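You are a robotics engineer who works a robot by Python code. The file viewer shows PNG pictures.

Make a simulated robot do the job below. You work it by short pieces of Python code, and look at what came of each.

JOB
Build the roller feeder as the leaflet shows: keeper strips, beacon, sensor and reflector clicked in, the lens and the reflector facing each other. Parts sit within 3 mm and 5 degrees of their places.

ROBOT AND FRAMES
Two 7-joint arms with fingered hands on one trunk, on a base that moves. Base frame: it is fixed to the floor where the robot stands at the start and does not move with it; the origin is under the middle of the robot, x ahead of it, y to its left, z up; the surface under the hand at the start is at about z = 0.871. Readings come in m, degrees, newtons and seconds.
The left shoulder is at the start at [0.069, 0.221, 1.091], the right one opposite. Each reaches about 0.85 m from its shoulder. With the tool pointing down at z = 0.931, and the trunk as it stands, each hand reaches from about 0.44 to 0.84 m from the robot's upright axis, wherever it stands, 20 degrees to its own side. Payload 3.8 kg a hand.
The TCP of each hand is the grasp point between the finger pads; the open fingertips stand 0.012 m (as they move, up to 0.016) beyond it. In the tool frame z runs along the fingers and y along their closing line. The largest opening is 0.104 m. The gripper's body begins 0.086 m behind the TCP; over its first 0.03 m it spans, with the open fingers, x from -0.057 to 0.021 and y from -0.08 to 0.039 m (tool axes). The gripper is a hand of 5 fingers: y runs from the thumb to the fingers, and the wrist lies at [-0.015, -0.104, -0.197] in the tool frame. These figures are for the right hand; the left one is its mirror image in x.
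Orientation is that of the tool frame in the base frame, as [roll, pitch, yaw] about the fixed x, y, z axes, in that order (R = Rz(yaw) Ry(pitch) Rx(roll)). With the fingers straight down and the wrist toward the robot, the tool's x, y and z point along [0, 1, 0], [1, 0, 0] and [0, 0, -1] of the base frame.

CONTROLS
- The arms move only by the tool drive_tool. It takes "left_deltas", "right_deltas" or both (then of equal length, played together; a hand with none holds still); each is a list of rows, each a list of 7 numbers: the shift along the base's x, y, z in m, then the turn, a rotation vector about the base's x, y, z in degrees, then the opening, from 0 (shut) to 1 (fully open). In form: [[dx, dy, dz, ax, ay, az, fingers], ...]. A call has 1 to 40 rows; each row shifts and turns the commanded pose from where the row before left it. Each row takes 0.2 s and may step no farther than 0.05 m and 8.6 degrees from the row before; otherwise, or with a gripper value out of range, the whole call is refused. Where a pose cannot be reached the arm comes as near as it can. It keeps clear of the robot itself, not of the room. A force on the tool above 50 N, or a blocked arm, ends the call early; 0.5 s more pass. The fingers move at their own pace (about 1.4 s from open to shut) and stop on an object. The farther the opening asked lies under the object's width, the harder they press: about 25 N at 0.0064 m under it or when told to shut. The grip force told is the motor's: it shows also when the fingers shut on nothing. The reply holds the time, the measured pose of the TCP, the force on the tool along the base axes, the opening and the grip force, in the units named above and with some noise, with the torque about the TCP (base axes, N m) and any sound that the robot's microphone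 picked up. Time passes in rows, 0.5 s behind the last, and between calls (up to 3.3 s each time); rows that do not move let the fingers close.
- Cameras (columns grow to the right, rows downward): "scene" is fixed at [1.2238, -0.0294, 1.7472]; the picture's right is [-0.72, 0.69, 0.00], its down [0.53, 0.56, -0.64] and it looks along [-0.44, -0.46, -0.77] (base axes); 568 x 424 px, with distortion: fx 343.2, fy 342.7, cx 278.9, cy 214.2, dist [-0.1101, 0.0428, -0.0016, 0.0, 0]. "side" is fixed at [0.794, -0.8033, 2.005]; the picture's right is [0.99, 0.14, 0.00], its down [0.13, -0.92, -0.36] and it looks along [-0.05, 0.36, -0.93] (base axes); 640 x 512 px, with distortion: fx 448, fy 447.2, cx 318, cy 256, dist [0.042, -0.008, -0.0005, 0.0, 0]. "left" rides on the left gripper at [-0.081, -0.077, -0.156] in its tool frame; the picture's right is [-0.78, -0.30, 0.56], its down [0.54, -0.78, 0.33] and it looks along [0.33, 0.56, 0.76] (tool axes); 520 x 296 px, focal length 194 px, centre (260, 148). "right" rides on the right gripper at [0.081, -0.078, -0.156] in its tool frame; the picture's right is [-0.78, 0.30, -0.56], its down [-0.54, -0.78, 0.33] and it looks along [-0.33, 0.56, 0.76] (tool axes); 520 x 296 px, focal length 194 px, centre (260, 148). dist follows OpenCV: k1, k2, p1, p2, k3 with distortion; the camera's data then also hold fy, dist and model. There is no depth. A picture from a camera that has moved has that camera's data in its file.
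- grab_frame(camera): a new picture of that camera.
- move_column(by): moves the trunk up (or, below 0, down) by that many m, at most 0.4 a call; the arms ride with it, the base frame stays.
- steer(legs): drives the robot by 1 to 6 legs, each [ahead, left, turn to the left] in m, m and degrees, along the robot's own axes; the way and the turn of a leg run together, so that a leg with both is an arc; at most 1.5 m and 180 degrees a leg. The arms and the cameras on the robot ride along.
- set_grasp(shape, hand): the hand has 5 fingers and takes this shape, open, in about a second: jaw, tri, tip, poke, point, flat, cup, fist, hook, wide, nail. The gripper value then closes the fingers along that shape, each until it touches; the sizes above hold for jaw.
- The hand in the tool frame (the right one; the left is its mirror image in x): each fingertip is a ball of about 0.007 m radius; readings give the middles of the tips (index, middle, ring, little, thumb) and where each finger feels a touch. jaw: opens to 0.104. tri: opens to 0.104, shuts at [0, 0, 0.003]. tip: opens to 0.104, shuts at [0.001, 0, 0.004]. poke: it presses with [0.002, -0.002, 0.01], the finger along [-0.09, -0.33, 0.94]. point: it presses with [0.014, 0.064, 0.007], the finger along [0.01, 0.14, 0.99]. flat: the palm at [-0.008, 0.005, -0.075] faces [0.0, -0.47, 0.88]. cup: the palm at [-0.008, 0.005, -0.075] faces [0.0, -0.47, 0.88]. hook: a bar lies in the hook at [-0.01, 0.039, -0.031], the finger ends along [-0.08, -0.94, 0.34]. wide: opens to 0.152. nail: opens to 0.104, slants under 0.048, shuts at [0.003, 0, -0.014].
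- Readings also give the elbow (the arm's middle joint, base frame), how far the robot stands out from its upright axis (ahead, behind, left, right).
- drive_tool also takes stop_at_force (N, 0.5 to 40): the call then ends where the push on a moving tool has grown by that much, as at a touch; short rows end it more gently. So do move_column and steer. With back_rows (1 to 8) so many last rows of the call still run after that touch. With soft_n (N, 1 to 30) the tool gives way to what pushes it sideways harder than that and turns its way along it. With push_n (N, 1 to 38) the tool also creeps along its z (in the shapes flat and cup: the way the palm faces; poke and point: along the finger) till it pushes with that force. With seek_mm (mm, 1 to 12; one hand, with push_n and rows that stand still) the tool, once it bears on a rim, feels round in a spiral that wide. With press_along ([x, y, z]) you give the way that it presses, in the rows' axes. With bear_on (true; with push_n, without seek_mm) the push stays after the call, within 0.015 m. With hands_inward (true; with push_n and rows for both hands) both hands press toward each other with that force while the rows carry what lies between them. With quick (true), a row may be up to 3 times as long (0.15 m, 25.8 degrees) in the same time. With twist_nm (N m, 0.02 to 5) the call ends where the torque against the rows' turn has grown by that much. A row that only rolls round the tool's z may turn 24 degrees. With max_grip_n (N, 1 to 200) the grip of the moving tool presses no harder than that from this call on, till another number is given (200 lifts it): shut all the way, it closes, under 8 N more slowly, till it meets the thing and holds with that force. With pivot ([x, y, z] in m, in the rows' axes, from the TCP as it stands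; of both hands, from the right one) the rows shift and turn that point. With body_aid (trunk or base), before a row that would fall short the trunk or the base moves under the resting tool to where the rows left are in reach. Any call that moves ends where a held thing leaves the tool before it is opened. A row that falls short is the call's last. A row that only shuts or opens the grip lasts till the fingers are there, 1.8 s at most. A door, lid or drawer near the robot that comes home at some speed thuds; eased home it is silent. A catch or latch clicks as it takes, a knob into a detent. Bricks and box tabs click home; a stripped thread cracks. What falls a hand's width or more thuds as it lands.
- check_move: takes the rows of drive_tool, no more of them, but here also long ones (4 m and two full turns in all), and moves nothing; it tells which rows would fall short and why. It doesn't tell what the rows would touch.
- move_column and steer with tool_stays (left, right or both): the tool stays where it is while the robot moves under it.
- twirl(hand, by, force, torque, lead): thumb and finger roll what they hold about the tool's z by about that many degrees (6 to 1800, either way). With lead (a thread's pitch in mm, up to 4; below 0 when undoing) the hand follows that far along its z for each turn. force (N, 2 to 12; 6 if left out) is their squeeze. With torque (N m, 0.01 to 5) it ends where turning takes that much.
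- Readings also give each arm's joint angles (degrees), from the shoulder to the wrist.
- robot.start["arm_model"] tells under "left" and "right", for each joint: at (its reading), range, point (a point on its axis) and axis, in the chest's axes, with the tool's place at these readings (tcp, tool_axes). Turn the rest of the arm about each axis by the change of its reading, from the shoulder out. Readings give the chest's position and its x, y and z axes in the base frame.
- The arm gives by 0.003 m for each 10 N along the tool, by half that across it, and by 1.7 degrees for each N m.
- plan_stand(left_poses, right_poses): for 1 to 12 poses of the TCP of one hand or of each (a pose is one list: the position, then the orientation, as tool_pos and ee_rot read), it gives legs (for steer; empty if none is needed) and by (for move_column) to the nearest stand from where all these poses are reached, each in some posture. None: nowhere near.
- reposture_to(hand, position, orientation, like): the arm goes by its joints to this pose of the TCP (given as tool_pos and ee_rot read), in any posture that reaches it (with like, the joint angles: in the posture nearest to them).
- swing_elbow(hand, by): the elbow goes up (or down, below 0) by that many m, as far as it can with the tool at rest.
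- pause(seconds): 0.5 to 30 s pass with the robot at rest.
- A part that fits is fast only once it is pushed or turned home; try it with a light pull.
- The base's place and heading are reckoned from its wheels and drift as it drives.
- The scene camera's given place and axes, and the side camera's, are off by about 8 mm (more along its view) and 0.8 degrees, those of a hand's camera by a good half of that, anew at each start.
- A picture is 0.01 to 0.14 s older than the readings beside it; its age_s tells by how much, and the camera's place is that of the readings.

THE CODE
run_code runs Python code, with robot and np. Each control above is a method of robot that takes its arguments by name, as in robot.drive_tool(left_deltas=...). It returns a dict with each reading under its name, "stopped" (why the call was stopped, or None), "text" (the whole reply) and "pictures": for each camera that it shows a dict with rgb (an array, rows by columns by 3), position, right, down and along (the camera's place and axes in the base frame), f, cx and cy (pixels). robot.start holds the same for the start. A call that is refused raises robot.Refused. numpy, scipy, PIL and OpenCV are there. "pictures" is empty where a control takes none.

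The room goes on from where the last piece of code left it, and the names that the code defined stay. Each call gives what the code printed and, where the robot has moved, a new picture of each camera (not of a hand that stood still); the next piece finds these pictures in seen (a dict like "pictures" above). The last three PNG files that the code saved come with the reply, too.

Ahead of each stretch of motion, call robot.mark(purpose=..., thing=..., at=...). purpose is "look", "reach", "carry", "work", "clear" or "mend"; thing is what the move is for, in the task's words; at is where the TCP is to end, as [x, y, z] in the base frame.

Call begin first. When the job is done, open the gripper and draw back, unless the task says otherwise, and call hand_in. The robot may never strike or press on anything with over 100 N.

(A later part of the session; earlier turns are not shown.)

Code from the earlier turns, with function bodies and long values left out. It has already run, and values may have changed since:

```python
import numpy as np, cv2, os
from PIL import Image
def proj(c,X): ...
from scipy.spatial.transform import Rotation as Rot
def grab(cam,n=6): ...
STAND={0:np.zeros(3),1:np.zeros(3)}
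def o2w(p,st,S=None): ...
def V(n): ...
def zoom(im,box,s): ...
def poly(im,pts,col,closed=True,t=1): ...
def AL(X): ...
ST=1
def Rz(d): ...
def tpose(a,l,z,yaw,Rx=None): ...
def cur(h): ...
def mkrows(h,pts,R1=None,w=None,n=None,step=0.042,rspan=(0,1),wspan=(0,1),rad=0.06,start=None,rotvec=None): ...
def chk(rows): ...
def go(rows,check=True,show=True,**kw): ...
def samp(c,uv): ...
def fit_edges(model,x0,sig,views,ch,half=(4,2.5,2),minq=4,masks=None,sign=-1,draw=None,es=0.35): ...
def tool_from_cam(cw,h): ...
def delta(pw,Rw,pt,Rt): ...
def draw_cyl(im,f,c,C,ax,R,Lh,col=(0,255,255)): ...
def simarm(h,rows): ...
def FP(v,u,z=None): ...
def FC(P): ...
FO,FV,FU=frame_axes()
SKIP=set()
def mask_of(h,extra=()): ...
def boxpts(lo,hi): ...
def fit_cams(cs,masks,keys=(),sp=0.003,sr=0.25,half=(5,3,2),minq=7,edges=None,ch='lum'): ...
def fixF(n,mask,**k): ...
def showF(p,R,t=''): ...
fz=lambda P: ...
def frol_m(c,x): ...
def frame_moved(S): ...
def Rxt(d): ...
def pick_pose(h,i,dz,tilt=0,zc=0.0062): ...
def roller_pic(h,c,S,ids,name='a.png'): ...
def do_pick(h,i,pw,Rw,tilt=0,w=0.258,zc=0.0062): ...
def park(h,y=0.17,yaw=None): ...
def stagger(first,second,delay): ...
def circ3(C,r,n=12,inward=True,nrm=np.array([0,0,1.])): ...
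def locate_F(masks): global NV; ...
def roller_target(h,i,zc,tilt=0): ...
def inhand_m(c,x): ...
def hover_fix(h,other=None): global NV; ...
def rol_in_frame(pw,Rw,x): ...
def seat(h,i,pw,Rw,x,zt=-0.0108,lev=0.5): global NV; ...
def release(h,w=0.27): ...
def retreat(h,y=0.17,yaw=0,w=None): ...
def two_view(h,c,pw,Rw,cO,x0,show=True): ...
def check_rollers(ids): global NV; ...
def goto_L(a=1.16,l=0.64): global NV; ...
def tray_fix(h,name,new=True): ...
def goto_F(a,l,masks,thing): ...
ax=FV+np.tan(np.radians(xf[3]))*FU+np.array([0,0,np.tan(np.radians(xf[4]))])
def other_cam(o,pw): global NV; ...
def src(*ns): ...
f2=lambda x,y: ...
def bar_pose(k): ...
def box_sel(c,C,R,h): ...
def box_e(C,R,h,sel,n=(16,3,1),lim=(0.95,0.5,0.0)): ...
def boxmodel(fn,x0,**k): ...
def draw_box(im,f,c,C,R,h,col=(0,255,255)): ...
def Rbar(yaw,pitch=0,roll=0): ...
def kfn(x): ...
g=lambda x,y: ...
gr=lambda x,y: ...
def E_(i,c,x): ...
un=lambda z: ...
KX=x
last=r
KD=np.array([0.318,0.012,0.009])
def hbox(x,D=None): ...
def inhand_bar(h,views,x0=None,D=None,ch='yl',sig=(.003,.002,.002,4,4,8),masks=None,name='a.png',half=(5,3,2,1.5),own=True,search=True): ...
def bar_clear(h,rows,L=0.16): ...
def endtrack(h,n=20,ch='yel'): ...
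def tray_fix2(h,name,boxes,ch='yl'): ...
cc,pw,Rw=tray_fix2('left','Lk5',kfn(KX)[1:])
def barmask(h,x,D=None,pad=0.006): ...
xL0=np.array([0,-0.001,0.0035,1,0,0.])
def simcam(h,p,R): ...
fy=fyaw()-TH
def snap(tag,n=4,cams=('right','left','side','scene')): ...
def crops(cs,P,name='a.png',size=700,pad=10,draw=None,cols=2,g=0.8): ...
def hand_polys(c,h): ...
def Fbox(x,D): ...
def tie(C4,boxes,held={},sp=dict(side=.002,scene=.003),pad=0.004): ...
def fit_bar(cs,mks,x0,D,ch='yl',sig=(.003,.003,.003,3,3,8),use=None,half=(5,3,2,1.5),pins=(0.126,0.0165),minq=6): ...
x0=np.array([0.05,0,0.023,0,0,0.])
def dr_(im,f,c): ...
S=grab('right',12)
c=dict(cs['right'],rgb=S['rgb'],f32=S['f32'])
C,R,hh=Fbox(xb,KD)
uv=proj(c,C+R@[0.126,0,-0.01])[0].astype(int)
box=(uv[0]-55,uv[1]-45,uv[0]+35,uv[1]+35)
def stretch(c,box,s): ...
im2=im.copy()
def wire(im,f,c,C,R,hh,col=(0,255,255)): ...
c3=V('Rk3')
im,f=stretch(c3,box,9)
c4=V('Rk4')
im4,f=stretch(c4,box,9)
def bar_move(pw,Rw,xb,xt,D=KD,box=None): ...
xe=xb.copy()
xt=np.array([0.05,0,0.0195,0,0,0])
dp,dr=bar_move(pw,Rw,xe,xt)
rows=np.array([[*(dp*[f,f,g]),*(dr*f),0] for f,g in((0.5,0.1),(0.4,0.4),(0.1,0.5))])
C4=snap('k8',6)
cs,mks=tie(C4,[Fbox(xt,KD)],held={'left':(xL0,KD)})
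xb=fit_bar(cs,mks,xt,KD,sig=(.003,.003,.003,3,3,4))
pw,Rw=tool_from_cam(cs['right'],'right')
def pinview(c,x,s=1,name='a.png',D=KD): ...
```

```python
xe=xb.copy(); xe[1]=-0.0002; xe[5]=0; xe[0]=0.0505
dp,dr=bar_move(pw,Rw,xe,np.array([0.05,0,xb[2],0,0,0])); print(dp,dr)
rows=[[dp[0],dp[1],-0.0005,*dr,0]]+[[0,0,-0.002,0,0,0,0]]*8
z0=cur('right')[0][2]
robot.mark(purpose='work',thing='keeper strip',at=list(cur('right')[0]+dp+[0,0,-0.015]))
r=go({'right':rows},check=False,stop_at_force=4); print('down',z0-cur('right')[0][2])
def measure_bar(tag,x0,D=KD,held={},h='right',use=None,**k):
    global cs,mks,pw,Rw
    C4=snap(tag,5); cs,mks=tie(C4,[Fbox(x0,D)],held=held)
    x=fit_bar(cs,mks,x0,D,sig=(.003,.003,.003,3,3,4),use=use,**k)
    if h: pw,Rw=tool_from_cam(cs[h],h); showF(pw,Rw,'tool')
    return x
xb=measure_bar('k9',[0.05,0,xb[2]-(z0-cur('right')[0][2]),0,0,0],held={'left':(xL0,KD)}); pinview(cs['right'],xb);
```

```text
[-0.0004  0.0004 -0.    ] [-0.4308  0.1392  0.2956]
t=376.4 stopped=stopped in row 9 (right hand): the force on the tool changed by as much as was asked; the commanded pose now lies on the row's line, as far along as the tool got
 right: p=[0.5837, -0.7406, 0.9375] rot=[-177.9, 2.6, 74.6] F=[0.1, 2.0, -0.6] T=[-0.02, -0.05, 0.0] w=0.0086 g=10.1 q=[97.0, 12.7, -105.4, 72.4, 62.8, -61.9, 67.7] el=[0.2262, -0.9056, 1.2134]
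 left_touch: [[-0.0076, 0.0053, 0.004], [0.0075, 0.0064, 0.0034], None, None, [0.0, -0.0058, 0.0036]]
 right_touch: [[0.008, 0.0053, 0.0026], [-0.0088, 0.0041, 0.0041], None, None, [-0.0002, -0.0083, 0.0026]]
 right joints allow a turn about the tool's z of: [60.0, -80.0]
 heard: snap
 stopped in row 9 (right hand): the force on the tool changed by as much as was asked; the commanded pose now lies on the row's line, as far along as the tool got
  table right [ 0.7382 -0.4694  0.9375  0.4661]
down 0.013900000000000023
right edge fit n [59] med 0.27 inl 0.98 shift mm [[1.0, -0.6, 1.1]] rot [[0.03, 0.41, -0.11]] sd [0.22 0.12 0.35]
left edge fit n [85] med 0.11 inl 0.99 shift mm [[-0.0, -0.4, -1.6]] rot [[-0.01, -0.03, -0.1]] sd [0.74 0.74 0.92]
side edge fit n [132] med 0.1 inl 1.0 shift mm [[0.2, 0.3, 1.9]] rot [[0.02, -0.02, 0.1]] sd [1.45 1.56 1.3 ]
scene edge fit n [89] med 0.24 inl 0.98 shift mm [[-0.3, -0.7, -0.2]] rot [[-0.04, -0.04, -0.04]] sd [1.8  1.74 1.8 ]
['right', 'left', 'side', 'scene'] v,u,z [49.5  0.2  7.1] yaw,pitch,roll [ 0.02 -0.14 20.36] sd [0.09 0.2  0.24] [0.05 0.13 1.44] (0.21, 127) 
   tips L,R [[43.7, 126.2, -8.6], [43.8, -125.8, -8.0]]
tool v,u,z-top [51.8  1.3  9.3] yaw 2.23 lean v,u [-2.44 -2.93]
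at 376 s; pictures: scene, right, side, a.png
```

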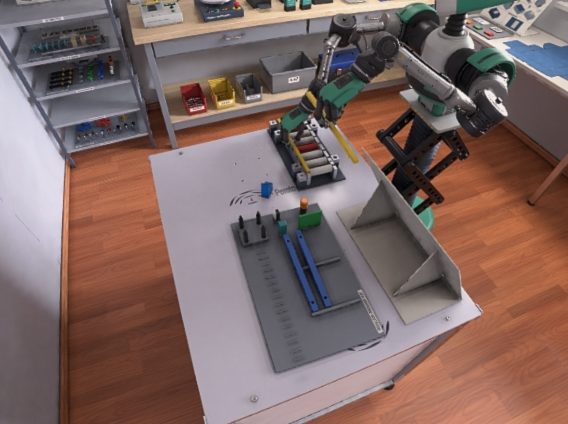

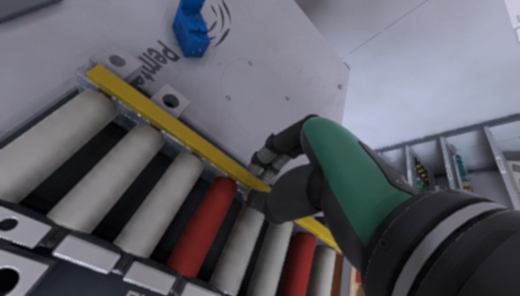

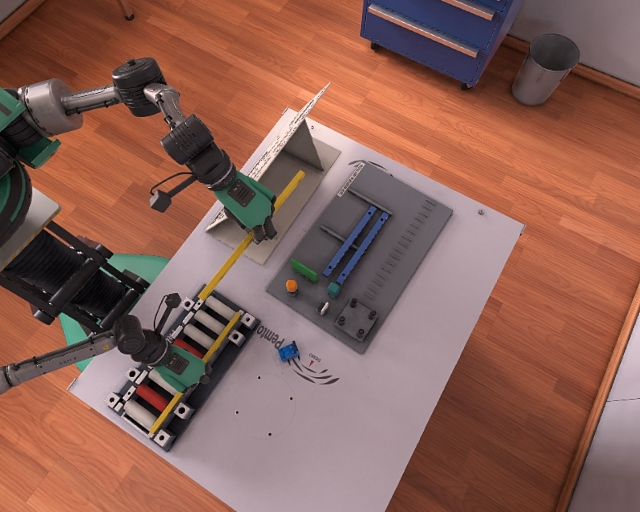

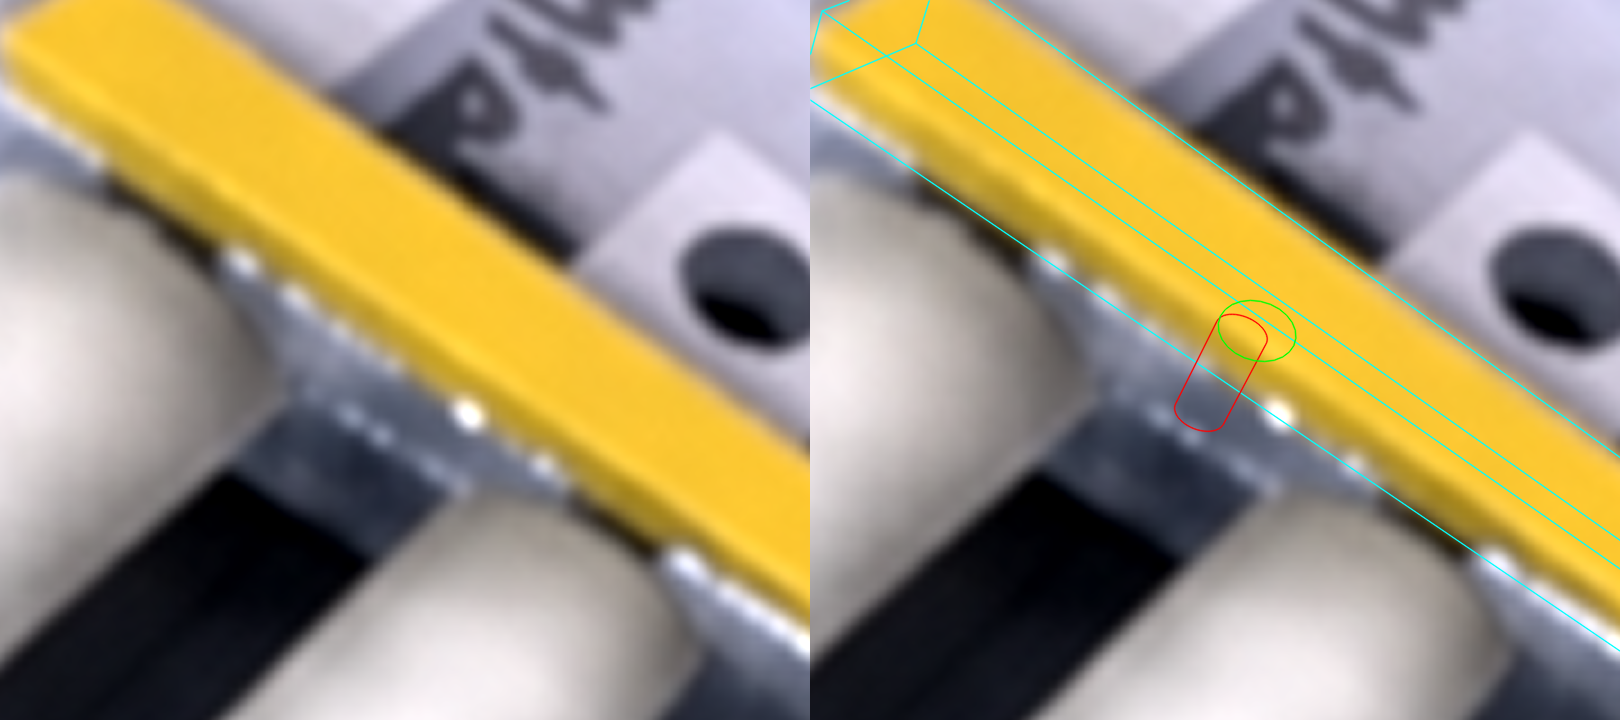

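```python
print(last['text'].split('\n')[-3:])
xs=fit_bar(cs,mks,[0.05,0,0.005,0,0,0],KD,sig=(.002,.002,.003,1,2,.01),half=(2,1.5))
z0=cur('right')[0][2]
robot.mark(purpose='work',thing='keeper strip',at=list(cur('right')[0]))
r=go({'right':[[0,0,-0.001,0,0,0,0]]*6},check=False,stop_at_force=8); z1=cur('right')[0][2]; print('down',z0-z1)
r=go({'right':[[0,0,0.001,0,0,0,0]]*int(round((z0-z1)*1e3)+2)+[[0]*7]*2},check=False); print('rel',cur('right')[0][2]-z0)
```

```text
['chest axes: [[0.9478, -0.3081, -0.0816], [0.3091, 0.951, -0.0002], [0.0776, -0.0251, 0.9967]]', 'heard: snap', "stopped in row 9 (right hand): the force on the tool changed by as much as was asked; the commanded pose now lies on the row's line, as far along as the tool got"]
['right', 'left', 'side', 'scene'] v,u,z [49.8  0.5  6.5] yaw,pitch,roll [-0.08 -0.32  0.  ] sd [0.16 0.17 0.38] [0.08 0.2  0.01] (0.32, 131) 
   tips L,R [[49.9, 126.4, -10.7], [49.6, -125.6, -9.3]]
t=378.3 stopped=stopped in row 6 (right hand): the force on the tool changed by as much as was asked; the commanded pose now lies on the row's line, as far along as the tool got
 right: p=[0.5838, -0.7407, 0.9371] rot=[-177.9, 2.6, 74.6] F=[-0.1, 1.5, 2.6] T=[-0.01, -0.01, -0.01] w=0.0087 g=9.9 q=[96.8, 12.7, -105.2, 72.3, 62.6, -61.9, 67.6] el=[0.2289, -0.906, 1.2133]
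 left_touch: [[-0.0076, 0.0054, 0.0038], [0.0081, 0.0054, 0.0034], None, None, [-0.0001, -0.0057, 0.0028]]
 right_touch: [[0.008, 0.0055, 0.0023], [-0.0091, 0.0042, 0.0037], None, None, [0.0003, -0.0076, 0.0032]]
 right joints allow a turn about the tool's z of: [60.0, -80.0]
 stopped in row 6 (right hand): the force on the tool changed by as much as was asked; the commanded pose now lies on the row's line, as far along as the tool got
  table right [ 0.7384 -0.4695  0.9371  0.4661]
down 0.00039999999999995595
t=379.2 stopped=None
 right: p=[0.5837, -0.7408, 0.9375] rot=[-177.9, 2.6, 74.6] F=[0.9, 2.6, -0.2] T=[0.02, -0.02, -0.02] w=0.0079 g=10.3 q=[96.9, 12.8, -105.2, 72.5, 62.6, -62.0, 67.6] el=[0.2289, -0.906, 1.2133]
 left_mean force: [-0.34, -0.43, -0.41]
 left_touch: [[-0.0071, 0.0046, 0.0037], [0.0081, 0.0059, 0.0037], None, None, [-0.0002, -0.0067, 0.0024]]
 right_mean force: [0.41, 2.3, -0.03]
 right_touch: [[0.0078, 0.0057, 0.0045], [-0.0088, 0.0038, 0.0035], None, None, [0.0, -0.0078, 0.003]]
 right joints allow a turn about the tool's z of: [60.0, -80.0]
  table right [ 0.7383 -0.4696  0.9375  0.4661]
rel 0.0
at 379 s; pictures: scene, side
```

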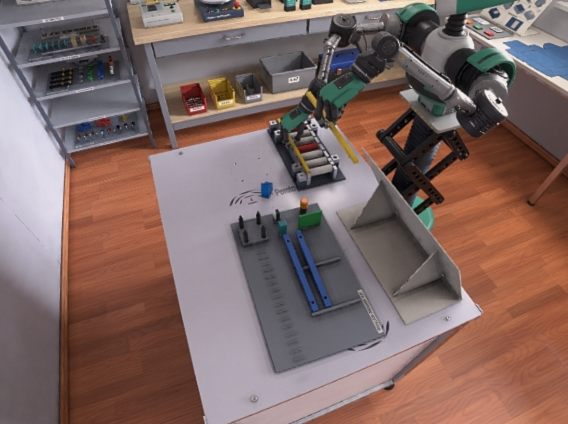

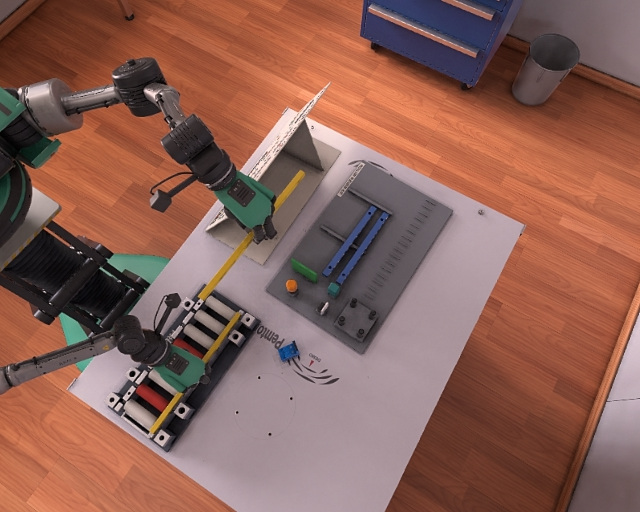

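```python
z0=cur('right')[0][2]
r=go({'right':[[0,0,0.001,0,0,0,0]]*4},check=False,stop_at_force=3); print('up',cur('right')[0][2]-z0)
xb=measure_bar('k10',[0.05,0,0.005,0,0,0],held={'left':(xL0,KD)}); xs=fit_bar(cs,mks,[0.05,0,0.005,0,0,0],KD,sig=(.002,.002,.003,1,2,.01),half=(2,1.5))
```

```text
t=380.5 stopped=stopped in row 4 (right hand): the force on the tool changed by as much as was asked; the commanded pose now lies on the row's line, as far along as the tool got
 right: p=[0.5837, -0.7409, 0.9378] rot=[-177.9, 2.6, 74.6] F=[1.3, 2.8, -2.5] T=[0.02, -0.05, 0.0] w=0.0078 g=9.7 q=[96.9, 12.9, -105.1, 72.6, 62.6, -62.0, 67.6] el=[0.224, -0.9092, 1.2104]
 left_touch: [[-0.0083, 0.0046, 0.0032], [0.0083, 0.0058, 0.0035], None, None, [0.0003, -0.0058, 0.0036]]
 right_touch: [[0.008, 0.0053, 0.004], [-0.0095, 0.004, 0.0039], None, None, [0.0003, -0.0078, 0.0041]]
 right joints allow a turn about the tool's z of: [60.0, -80.0]
 stopped in row 4 (right hand): the force on the tool changed by as much as was asked; the commanded pose now lies on the row's line, as far along as the tool got
  table right [ 0.7383 -0.4697  0.9378  0.4661]
up 0.00029999999999996696
right edge fit n [61] med 0.26 inl 0.98 shift mm [[1.1, -0.6, 1.0]] rot [[0.04, 0.39, -0.13]] sd [0.21 0.12 0.35]
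left edge fit n [91] med 0.1 inl 1.0 shift mm [[-0.5, -1.3, -2.5]] rot [[-0.03, 0.0, -0.07]] sd [0.76 0.78 0.9 ]
side edge fit n [132] med 0.1 inl 1.0 shift mm [[0.2, 0.3, 1.9]] rot [[0.02, -0.02, 0.1]] sd [1.45 1.56 1.3 ]
scene edge fit n [90] med 0.24 inl 0.98 shift mm [[-0.3, -0.7, -0.2]] rot [[-0.04, -0.04, -0.04]] sd [1.8  1.74 1.8 ]
['right', 'left', 'side', 'scene'] v,u,z [49.5  0.1  7.1] yaw,pitch,roll [ 0.01 -0.06 21.01] sd [0.09 0.21 0.23] [0.05 0.13 1.38] (0.19, 131) 
   tips L,R [[43.5, 126.0, -8.4], [43.6, -125.9, -8.1]]
tool v,u,z-top [51.8  1.   9.5] yaw 2.23 lean v,u [-2.43 -2.87]
['right', 'left', 'side', 'scene'] v,u,z [49.7  0.4  6.5] yaw,pitch,roll [-0.11 -0.32  0.  ] sd [0.16 0.17 0.38] [0.08 0.2  0.01] (0.36, 129) 
   tips L,R [[50.0, 126.3, -10.7], [49.5, -125.7, -9.3]]
at 380 s; pictures: scene, side
```

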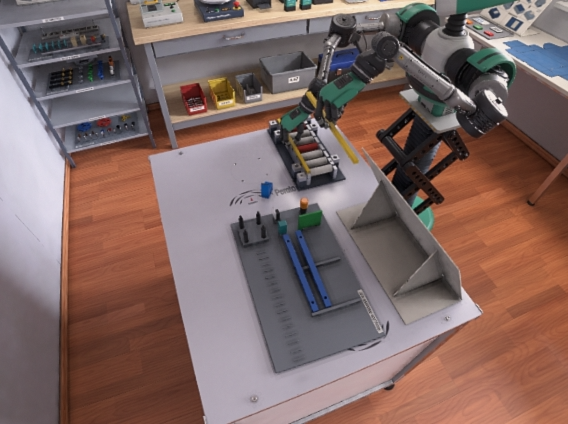

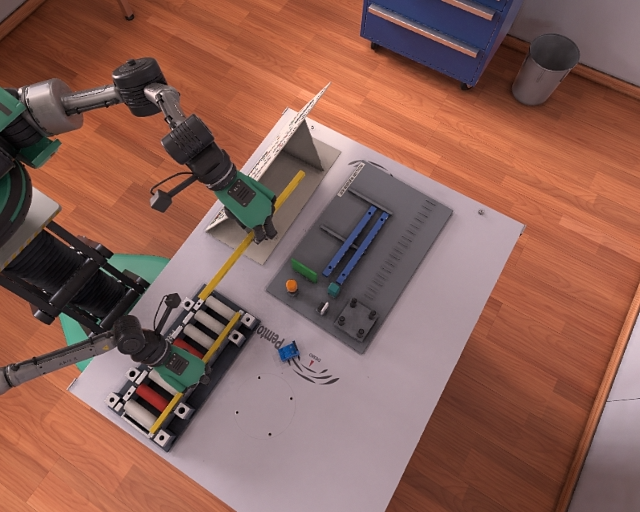

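```python
def release(h,w,thing,up=(0.004,0.010,0.016)):
    robot.mark(purpose='clear',thing=thing,at=list(cur(h)[0]+[0,0,sum(up)]))
    return go({h:[[0,0,0,0,0,0,w]]+[[0,0,z,0,0,0,w] for z in up]},check=False,show=False)
for pose in((0.72,-0.72,1.13,-2),(0.70,-0.72,1.16,15),(0.72,-0.74,1.12,25)):
    c=simcam('right',*tpose(*pose)); print(pose,AL(c['position']).round(3),proj(c,[FP(-0.05,u) for u in(-.16,-.126,0,.126,.16)]).round(0).tolist())
release('right',0.24,'keeper strip')
c=AL(FP(-0.05,0)); pl,Rl=tpose(c[0]+0.001,c[1],FO[2]+0.028,fy)
pr,Rr=tpose(0.72,-0.74,1.12,25)
rows=stagger(('right',dict(pts=[cur('right')[0]+[0,0,0.05],pr],R1=Rr,rspan=(0.1,1),rad=0.05)),('left',dict(pts=[tpose(0.66,-0.40,1.17,0)[0],pl+[0,0,0.07],pl],R1=Rl,rspan=(0,0.7),rad=0.07)),2)
simarm('right',rows['right']); simarm('left',rows['left']); Q=bar_clear('left',rows['left'])
pp=AL(o2w(cur('right')[0]+np.cumsum(rows['right'][:,:3],0),ST)); print(np.c_[pp,Q[:,4],Q[:,0],Q[:,8]].round(2)); chk(rows)
```

```text
(0.72, -0.72, 1.13, -2) [ 0.642 -0.636  1.294] [[105.0, 237.0], [78.0, 227.0], [-46.0, 181.0], [-230.0, 113.0], [-297.0, 89.0]]
(0.7, -0.72, 1.16, 15) [ 0.601 -0.662  1.324] [[117.0, 200.0], [101.0, 185.0], [34.0, 125.0], [-43.0, 55.0], [-66.0, 34.0]]
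(0.72, -0.74, 1.12, 25) [ 0.612 -0.7    1.284] [[99.0, 181.0], [85.0, 161.0], [30.0, 86.0], [-26.0, 6.0], [-42.0, -16.0]]
t=383.2 stopped=None
 left_touch: [[-0.0087, 0.006, 0.0044], [0.008, 0.0056, 0.0038], None, None, [-0.0004, -0.0057, 0.003]]
 right joints allow a turn about the tool's z of: [60.0, -90.0]
 sim right elbow end [ 0.329 -0.909  1.25 ] min z 1.227 leaflet dist elbow 0.621 forearm 0.323 q [108.  55. -90.  82.  96. -64.   0.]
 sim left elbow end [ 0.437 -0.134  1.167] min z 1.167 leaflet dist elbow 0.208 forearm 0.194 q [ 86.  29. -90. 105.  45. -81.  80.]
 bar-leaflet min 0.052
[[ 0.74 -0.47  0.98  0.75 -0.2   1.2   0.75 -0.36  1.2   0.76 -0.04  1.2 ]
 [ 0.74 -0.47  1.    0.75 -0.2   1.2   0.75 -0.36  1.2   0.76 -0.04  1.2 ]
 [ 0.74 -0.49  1.02  0.75 -0.21  1.2   0.74 -0.37  1.2   0.76 -0.05  1.2 ]
 [ 0.73 -0.52  1.04  0.74 -0.23  1.19  0.73 -0.39  1.19  0.74 -0.07  1.19]
 [ 0.73 -0.55  1.05  0.72 -0.27  1.18  0.72 -0.43  1.18  0.73 -0.11  1.18]
 [ 0.73 -0.59  1.06  0.7  -0.31  1.17  0.7  -0.47  1.17  0.71 -0.15  1.17]
 [ 0.73 -0.62  1.07  0.69 -0.34  1.16  0.68 -0.5   1.16  0.69 -0.18  1.16]
 [ 0.73 -0.65  1.08  0.67 -0.38  1.15  0.67 -0.54  1.15  0.68 -0.22  1.15]
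 [ 0.72 -0.68  1.1   0.66 -0.41  1.12  0.65 -0.57  1.12  0.66 -0.25  1.12]
 [ 0.72 -0.71  1.11  0.65 -0.43  1.09  0.65 -0.59  1.09  0.66 -0.27  1.09]
 [ 0.72 -0.73  1.12  0.64 -0.44  1.05  0.64 -0.6   1.05  0.65 -0.28  1.05]
 [ 0.72 -0.74  1.12  0.64 -0.46  1.02  0.63 -0.62  1.02  0.64 -0.3   1.02]
 [ 0.72 -0.74  1.12  0.64 -0.47  0.98  0.63 -0.63  0.98  0.64 -0.31  0.98]
 [ 0.72 -0.74  1.12  0.64 -0.47  0.95  0.63 -0.63  0.95  0.64 -0.31  0.95]
 [ 0.72 -0.74  1.12  0.64 -0.47  0.94  0.63 -0.63  0.94  0.64 -0.31  0.94]]
15 rows: every row is in reach
at 383 s; pictures: scene, right, side
```

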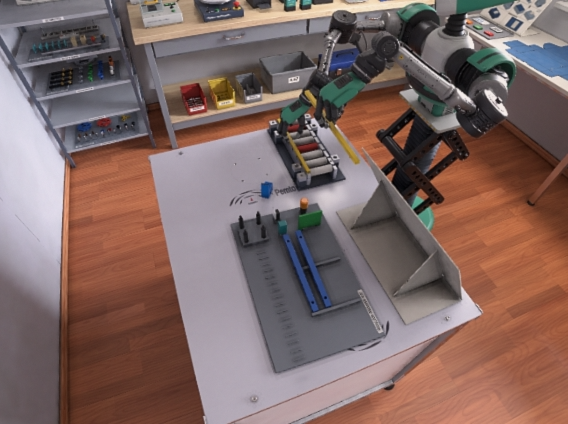

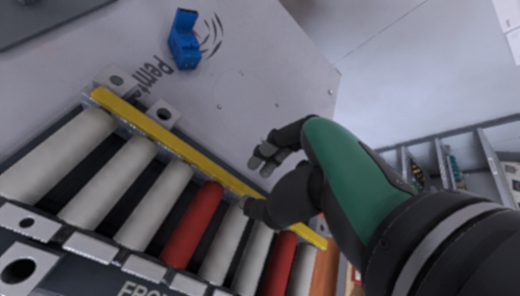

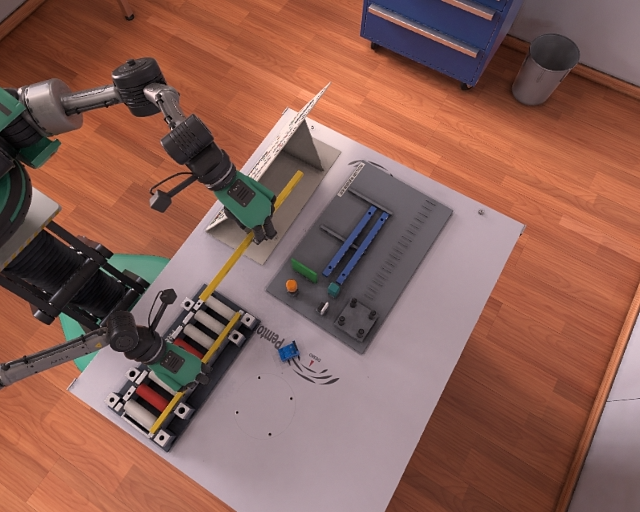

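```python
pr,Rr=tpose(0.73,-0.75,1.13,25)
a=mkrows('right',pts=[cur('right')[0]+[0,0,0.04],pr],R1=Rr,rspan=(0.1,1),rad=0.04)
b=mkrows('left',pts=[tpose(0.66,-0.42,1.19,0)[0],pl+[0,0,0.07],pl],R1=Rl,rspan=(0,0.7),rad=0.07); d=5
n=d+len(b); rows={'right':np.vstack([a]+[[0]*6+[a[-1,6]]]*(n-len(a))),'left':np.vstack([[0]*7]*d+[b])}
Q=bar_clear('left',rows['left']); pp=AL(o2w(cur('right')[0]+np.cumsum(rows['right'][:,:3],0),ST)); print(np.c_[pp,Q[:,0]].round(2)[4:14])
robot.mark(purpose='carry',thing='keeper strip',at=list(pl))
r=go(rows)
SKIP.add('wallB')
xb=measure_bar('k11',[-0.05,0,0.023,0,0,0],h='left')
def dr_(im,f,c): draw_box(im,f,c,*Fbox(xb,KD))
crops(cs.values(),[FP(-0.05,u,z) for u in(-.17,.17) for z in(0.92,0.96)],draw=dr_,name='b.png'); pinview(cs['left'],xb,-1);
```

```text
bar-leaflet min 0.066
[[ 0.73 -0.58  1.05  0.75 -0.36  1.2 ]
 [ 0.73 -0.61  1.07  0.74 -0.37  1.2 ]
 [ 0.73 -0.65  1.08  0.73 -0.39  1.2 ]
 [ 0.73 -0.68  1.1   0.72 -0.43  1.19]
 [ 0.73 -0.72  1.12  0.7  -0.46  1.19]
 [ 0.73 -0.74  1.13  0.69 -0.5   1.18]
 [ 0.73 -0.75  1.13  0.67 -0.54  1.17]
 [ 0.73 -0.75  1.13  0.66 -0.57  1.16]
 [ 0.73 -0.75  1.13  0.65 -0.59  1.13]
 [ 0.73 -0.75  1.13  0.64 -0.6   1.09]]
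19 rows: every row is in reach
t=387.5 stopped=None
 right: p=[0.4996, -1.0079, 1.1298] rot=[179.9, 0.1, 99.0] F=[-0.8, 1.0, -0.3] T=[-0.03, 0.0, -0.02] w=0.0245 g=0.1 q=[108.0, 53.3, -89.6, 77.5, 96.8, -65.4, -2.3] el=[0.0739, -1.0483, 1.256]
 left: p=[0.4879, -0.7119, 0.9557] rot=[180.0, 0.0, 72.1] F=[0.3, 0.4, -0.6] T=[-0.02, -0.02, 0.02] w=0.007 g=9.2 q=[86.3, 28.6, -89.9, 104.5, 45.7, -80.1, 79.9] el=[0.3867, -0.3353, 1.1677]
 left_touch: [[-0.0089, 0.0061, 0.0036], [0.0098, 0.006, 0.004], None, None, [0.0008, -0.006, 0.0025]]
 left joints allow a turn about the tool's z of: [170.0, -130.0]
 right joints allow a turn about the tool's z of: [130.0, -50.0]
  table right [ 0.7309 -0.7495  1.1298 24.9616]
  table left [ 0.6382 -0.4682  0.9557 -1.9386]
right edge fit n [111] med 0.36 inl 0.95 shift mm [[-1.0, 0.4, -1.6]] rot [[0.08, 0.05, 0.0]] sd [0.59 0.49 0.88]
left edge fit n [94] med 0.15 inl 0.94 shift mm [[-1.0, -0.1, 0.3]] rot [[0.12, -0.01, -0.01]] sd [0.12 0.14 0.18]
side edge fit n [110] med 0.12 inl 1.0 shift mm [[-0.1, 0.3, 1.7]] rot [[-0.0, -0.04, 0.04]] sd [1.52 1.56 1.32]
scene edge fit n [105] med 0.22 inl 1.0 shift mm [[-0.6, -0.4, 0.0]] rot [[0.03, 0.01, 0.03]] sd [1.67 1.5  1.79]
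['right', 'left', 'side', 'scene'] v,u,z [-49.5   1.1  25. ] yaw,pitch,roll [ 0.08 -0.03  4.74] sd [0.1  0.15 0.23] [0.05 0.12 1.2 ] (0.29, 128) 
   tips L,R [[-51.0, 127.1, 8.5], [-50.7, -124.9, 8.6]]
tool v,u,z-top [-48.7  -0.9  27.3] yaw -0.25 lean v,u [-0.23  0.13]
at 387 s; pictures: scene, right, left, side, b.png, a.png
```

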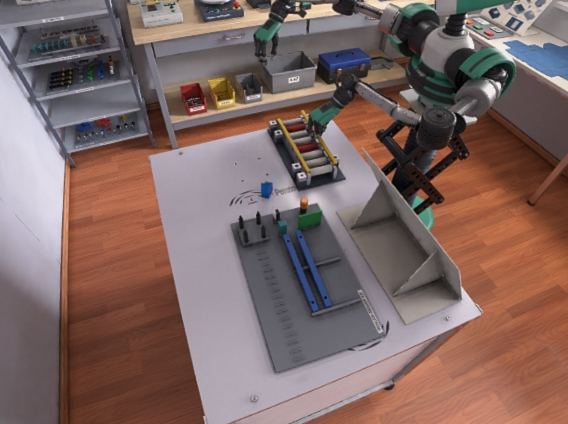

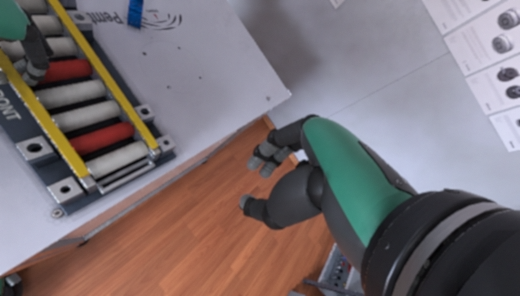

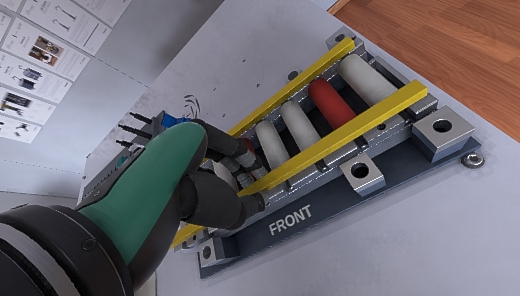

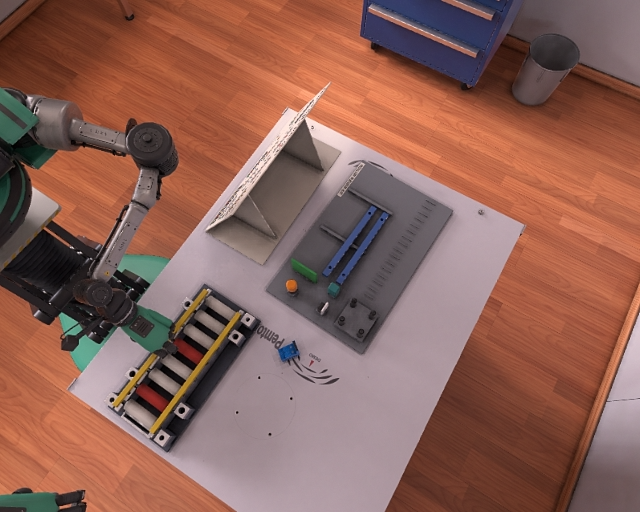

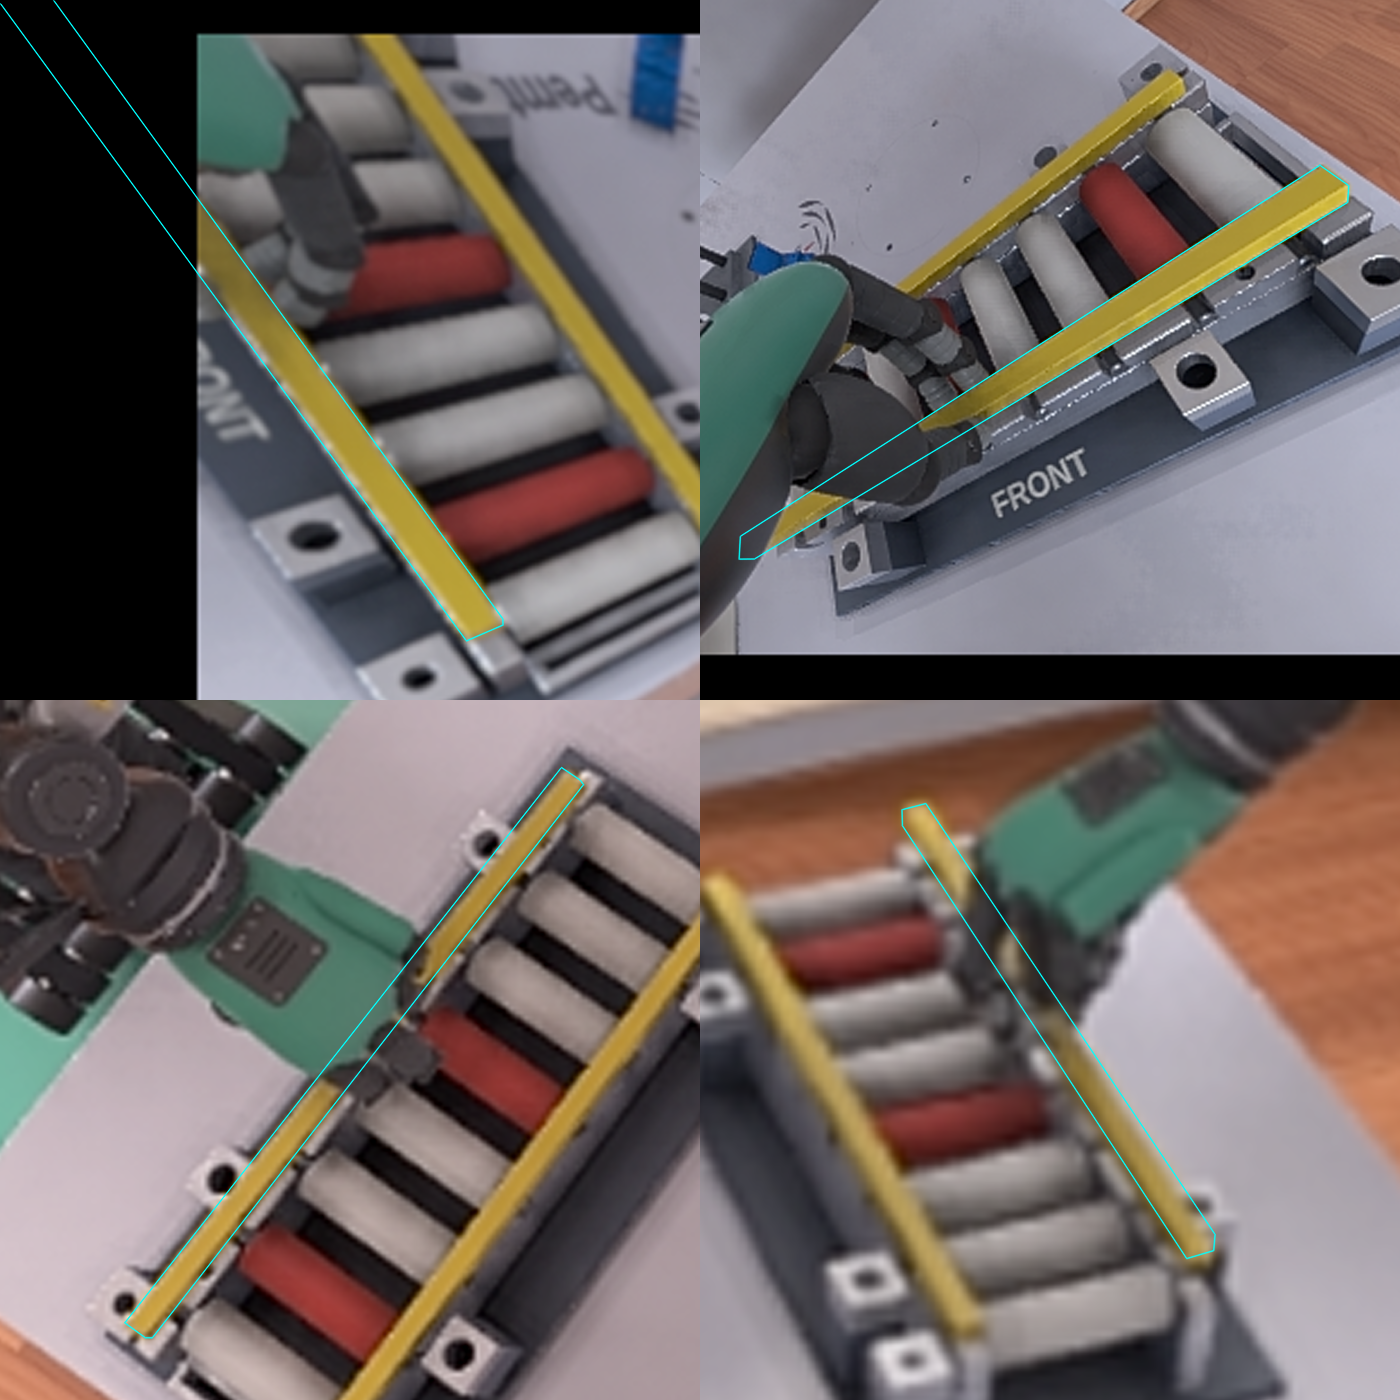

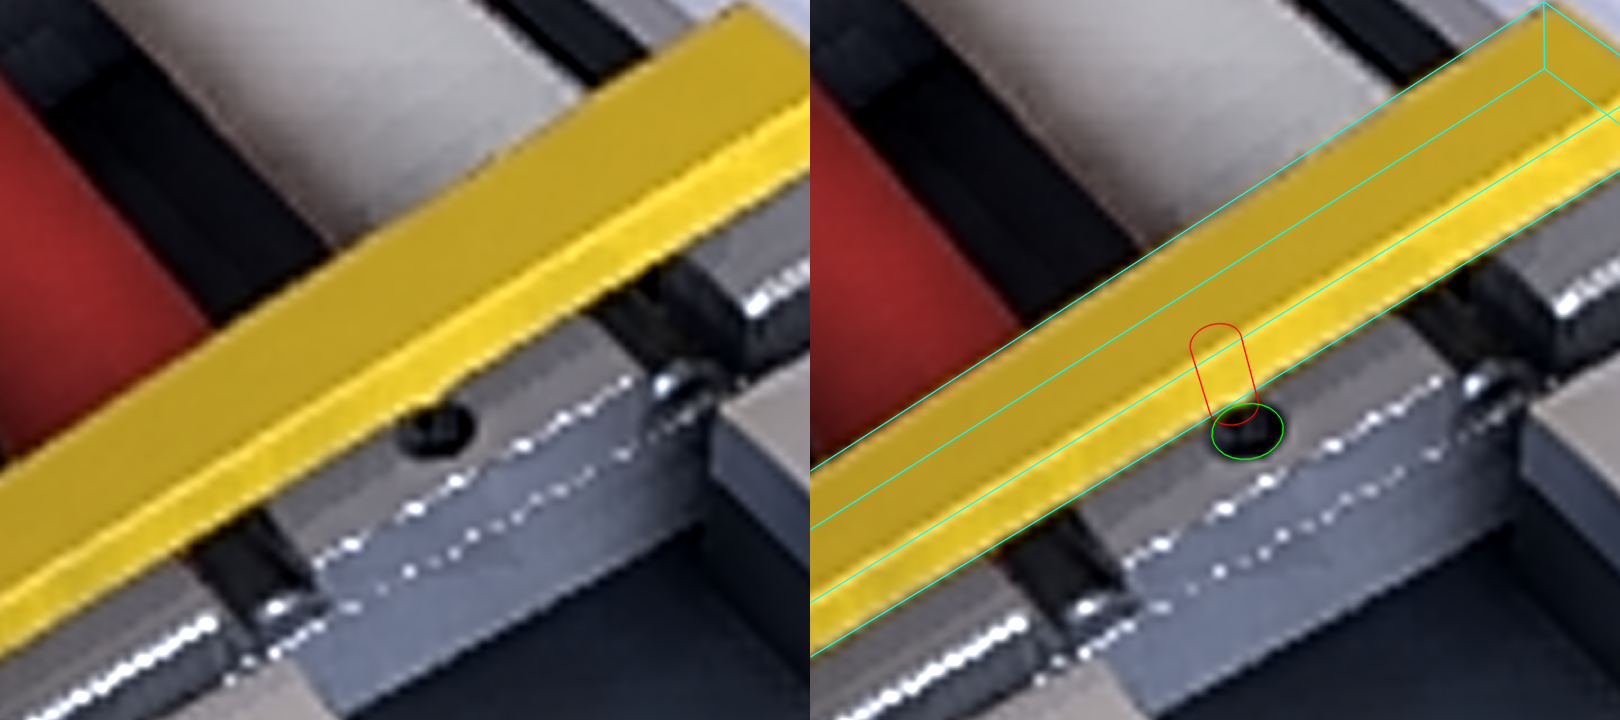

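```python
def prof(c,C,R,xs,hh):
    "mean colour profile across the bar, on the plane through the top face; y in mm"
    ys=np.arange(-0.016,0.016,0.0001); P=C+R[:,2]*hh[2]+xs[:,None,None]*R[:,0]+ys[None,:,None]*R[:,1]
    return ys*1e3,samp(c,proj(c,P.reshape(-1,3)).reshape(P.shape[:2]+(2,))).mean(0)
import matplotlib; matplotlib.use('Agg'); import matplotlib.pyplot as plt
fig,ax=plt.subplots(2,1,figsize=(12,9))
for a_,(c,(C,R,hh),xs) in zip(ax,((cc,kfn(KX)[1],np.linspace(0.09,0.15,40)),(cs['left'],Fbox(xb,KD),np.linspace(-0.15,-0.09,40)))):
    y,p=prof(c,C,R,xs,hh); a_.plot(y,p[:,0],'r',y,p[:,1],'g',y,p[:,2],'b',y,p.mean(1),'k'); d=R.T@(c['position']-C-R[:,2]*hh[2]); th=np.degrees(np.arctan2(d[1],d[2])); a_.set_title('theta %.1f'%th); a_.grid()
    yb=np.sign(d[1])*hh[1]; yb=yb+(d[1]-yb)*2*hh[2]/(d[2]+2*hh[2])
    for v in(-hh[1],hh[1],yb): a_.axvline(v*1e3,color='c')
plt.savefig('a.png')
C,R,hh=kfn(KX)[1]; uv=proj(cc,C+R@[0.126,0,-0.01])[0].astype(int); box=(uv[0]-45,uv[1]-40,uv[0]+45,uv[1]+40)
im,f=stretch(cc,box,9); im2=im.copy(); wire(im2,f,cc,C,R,hh); draw_cyl(im2,f,cc,C+R@[0.126,0,-0.0105],R[:,2],0.002,0.006,(255,0,0)); Image.fromarray(np.hstack([im,im2])).save('b.png')
```

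```text
Traceback (most recent call last):
  File "code126", line 5, in <module>
    import matplotlib; matplotlib.use('Agg'); import matplotlib.pyplot as plt
    ^^^^^^^^^^^^^^^^^
ModuleNotFoundError: No module named 'matplotlib'
at 387 s; pictures: none, as the robot has not moved
```

```python
def plot(y,p,vl,title=''):
    im=np.full((400,1280,3),255,np.uint8); X=lambda v:(np.asarray(v)-y[0])/(y[-1]-y[0])*1279
    for v in np.arange(np.ceil(y[0]),y[-1]): cv2.line(im,(int(X(v)),0),(int(X(v)),399),(225,225,225),1); cv2.putText(im,'%d'%v,(int(X(v))-6,395),0,0.35,(0,0,0),1)
    for v in vl: cv2.line(im,(int(X(v)),0),(int(X(v)),399),(0,200,200),1)
    for q,col in zip([p[:,0],p[:,1],p[:,2],p@[.299,.587,.114]],[(255,0,0),(0,160,0),(0,0,255),(0,0,0)]): poly(im,np.c_[X(y),390-q*1.6],col,False)
    cv2.putText(im,title,(10,20),0,0.6,(0,0,0),1); return im
ims=[]
for c,(C,R,hh),xs in((cc,kfn(KX)[1],np.linspace(0.09,0.15,40)),(cs['left'],Fbox(xb,KD),np.linspace(-0.15,-0.09,40))):
    y,p=prof(c,C,R,xs,hh); d=R.T@(c['position']-C-R[:,2]*hh[2]); th=np.degrees(np.arctan2(d[1],d[2]))
    yb=np.sign(d[1])*hh[1]; yb=yb+(d[1]-yb)*2*hh[2]/(d[2]+2*hh[2]); ims.append(plot(y,p,np.array([-hh[1],hh[1],yb])*1e3,'theta %.1f'%th))
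Image.fromarray(np.vstack(ims)).save('a.png')
C,R,hh=kfn(KX)[1]; uv=proj(cc,C+R@[0.126,0,-0.01])[0].astype(int); box=(uv[0]-45,uv[1]-40,uv[0]+45,uv[1]+40)
im,f=stretch(cc,box,9); im2=im.copy(); wire(im2,f,cc,C,R,hh); draw_cyl(im2,f,cc,C+R@[0.126,0,-0.0105],R[:,2],0.002,0.006,(255,0,0)); Image.fromarray(np.hstack([im,im2])).save('b.png')
```

```text
at 387 s; pictures: a.png, b.png
```

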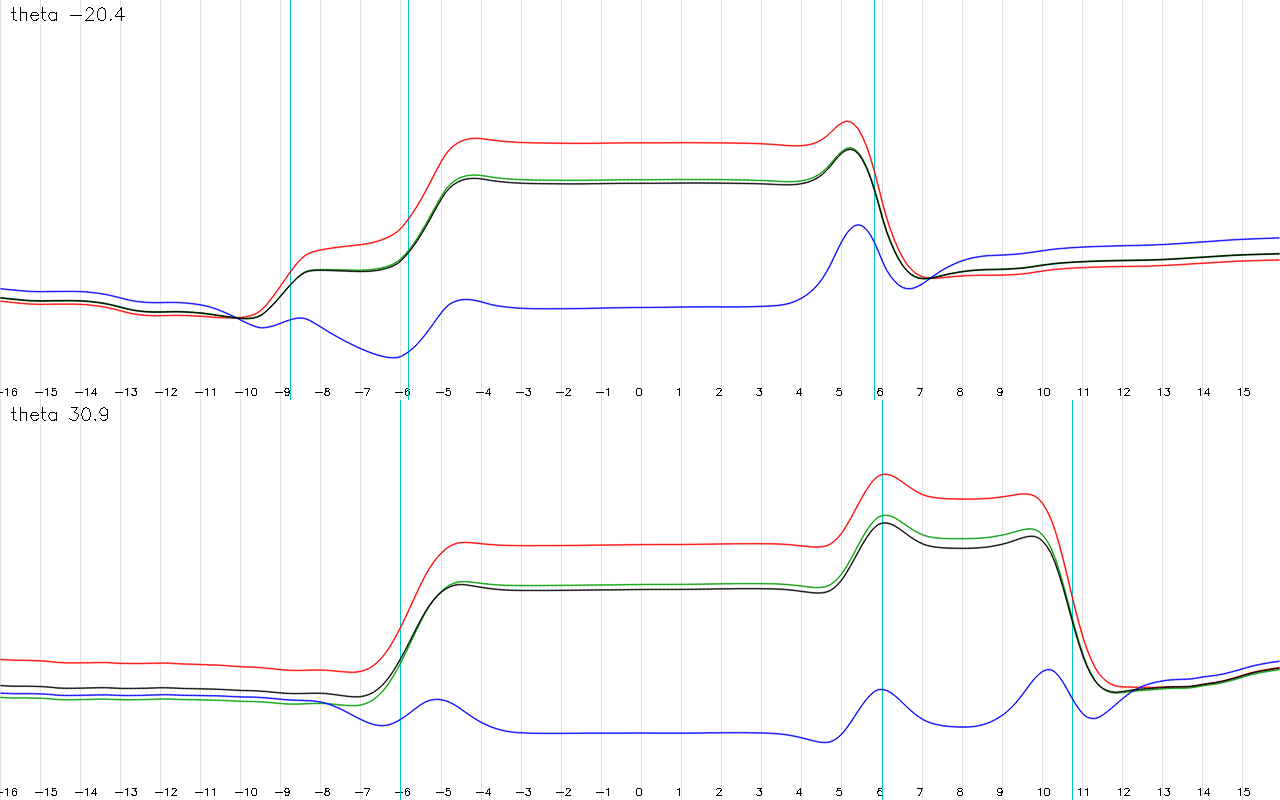

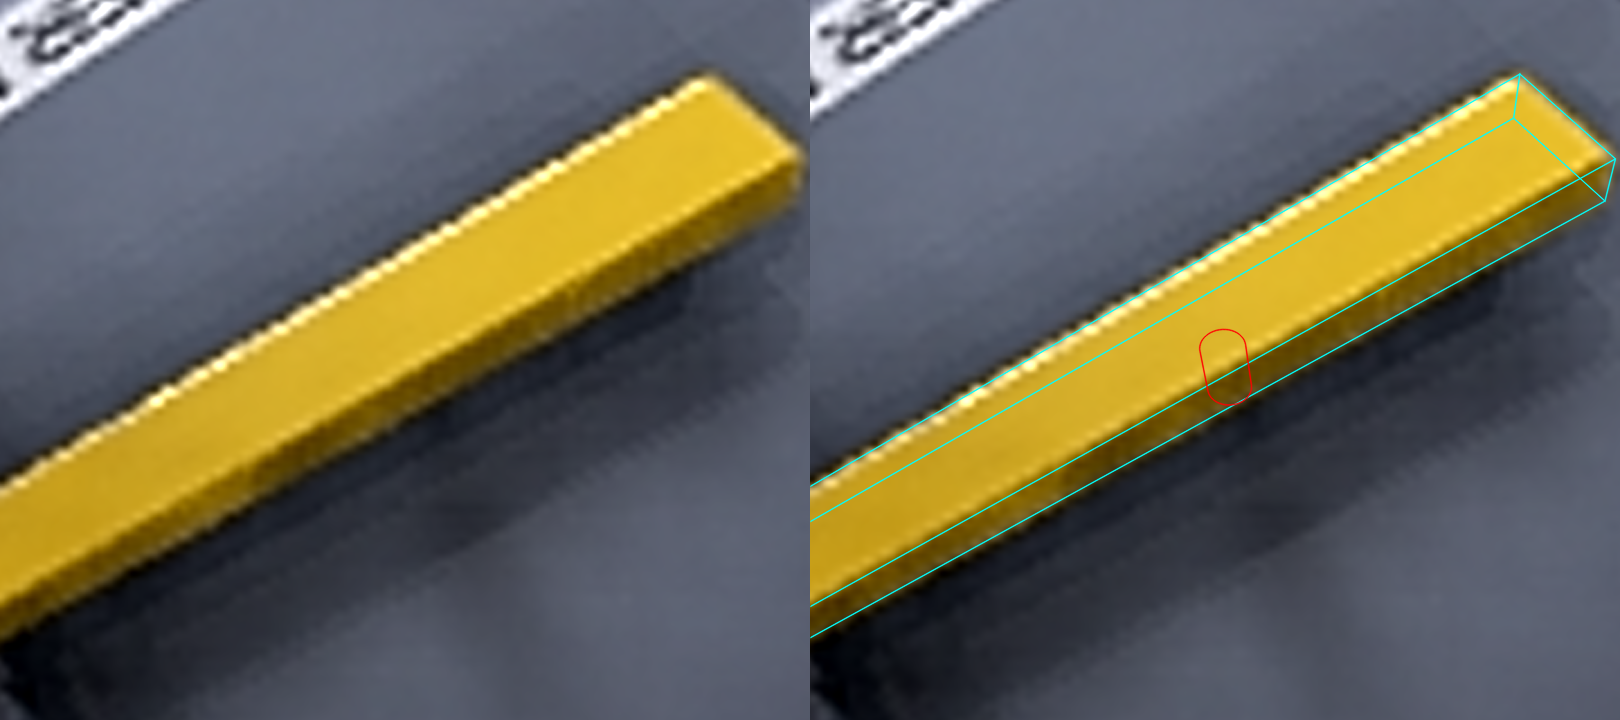

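```python
xe=xb.copy(); xe[1]=0.0007; xe[5]=3.7; xe[2]=0.0245
dp,dr=bar_move(pw,Rw,xe,np.array([-0.05,0,xe[2],0,0,0])); print(dp,dr)
rows=[[*(dp*f+[0,0,-z]),*(dr*f),0] for f,z in((0.5,0.002),(0.5,0.003))]+[[0,0,-0.002,0,0,0,0]]*10
z0=cur('left')[0][2]
robot.mark(purpose='work',thing='keeper strip',at=list(cur('left')[0]+dp+[0,0,-0.02]))
r=go({'left':rows},check=False,stop_at_force=6); print('down',z0-cur('left')[0][2])
xb=measure_bar('k12',[-0.05,0,0.0245-(z0-cur('left')[0][2]),0,0,0],h='left'); pinview(cs['left'],xb,-1);
```

```text
[-0.0009 -0.0005  0.    ] [-1.1021 -3.5321 -0.0831]
t=390.2 stopped=stopped in row 11 (left hand): the force on the tool changed by as much as was asked; the commanded pose now lies on the row's line, as far along as the tool got
 left: p=[0.4857, -0.7111, 0.9385] rot=[176.3, 0.0, 72.1] F=[0.8, -0.2, 2.0] T=[-0.04, -0.02, 0.01] w=0.0081 g=10.4 q=[84.3, 29.0, -91.8, 106.4, 39.0, -79.2, 83.4] el=[0.3843, -0.3347, 1.1563]
 left_touch: [[-0.0104, 0.0081, 0.0072], [0.0097, 0.0057, 0.0039], None, None, [-0.0004, -0.0064, 0.0042]]
 left joints allow a turn about the tool's z of: [210.0, -120.0]
 stopped in row 11 (left hand): the force on the tool changed by as much as was asked; the commanded pose now lies on the row's line, as far along as the tool got
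  table left [ 0.6359 -0.468   0.9385 -1.9386]
down 0.017199999999999993
right edge fit n [106] med 0.34 inl 0.95 shift mm [[-0.8, 0.5, -1.6]] rot [[0.07, 0.07, 0.03]] sd [0.61 0.49 0.9 ]
left edge fit n [81] med 0.27 inl 0.9 shift mm [[-1.4, -0.7, -0.5]] rot [[0.1, 0.02, -0.09]] sd [0.13 0.14 0.18]
side edge fit n [119] med 0.12 inl 1.0 shift mm [[-0.1, 0.2, 1.7]] rot [[-0.0, -0.04, 0.04]] sd [1.5  1.55 1.3 ]
scene edge fit n [104] med 0.22 inl 0.99 shift mm [[-0.6, -0.3, 0.1]] rot [[0.04, 0.01, 0.03]] sd [1.67 1.5  1.79]
['right', 'left', 'side', 'scene'] v,u,z [-50.5  -0.2   9.3] yaw,pitch,roll [0.27 0.84 3.89] sd [0.11 0.17 0.24] [0.06 0.12 1.19] (0.4, 122) 
   tips L,R [[-52.2, 126.1, -5.3], [-51.0, -125.9, -9.0]]
tool v,u,z-top [-49.3  -1.4  11.1] yaw -0.24 lean v,u [3.48 0.14]
at 390 s; pictures: scene, left, side, a.png
```

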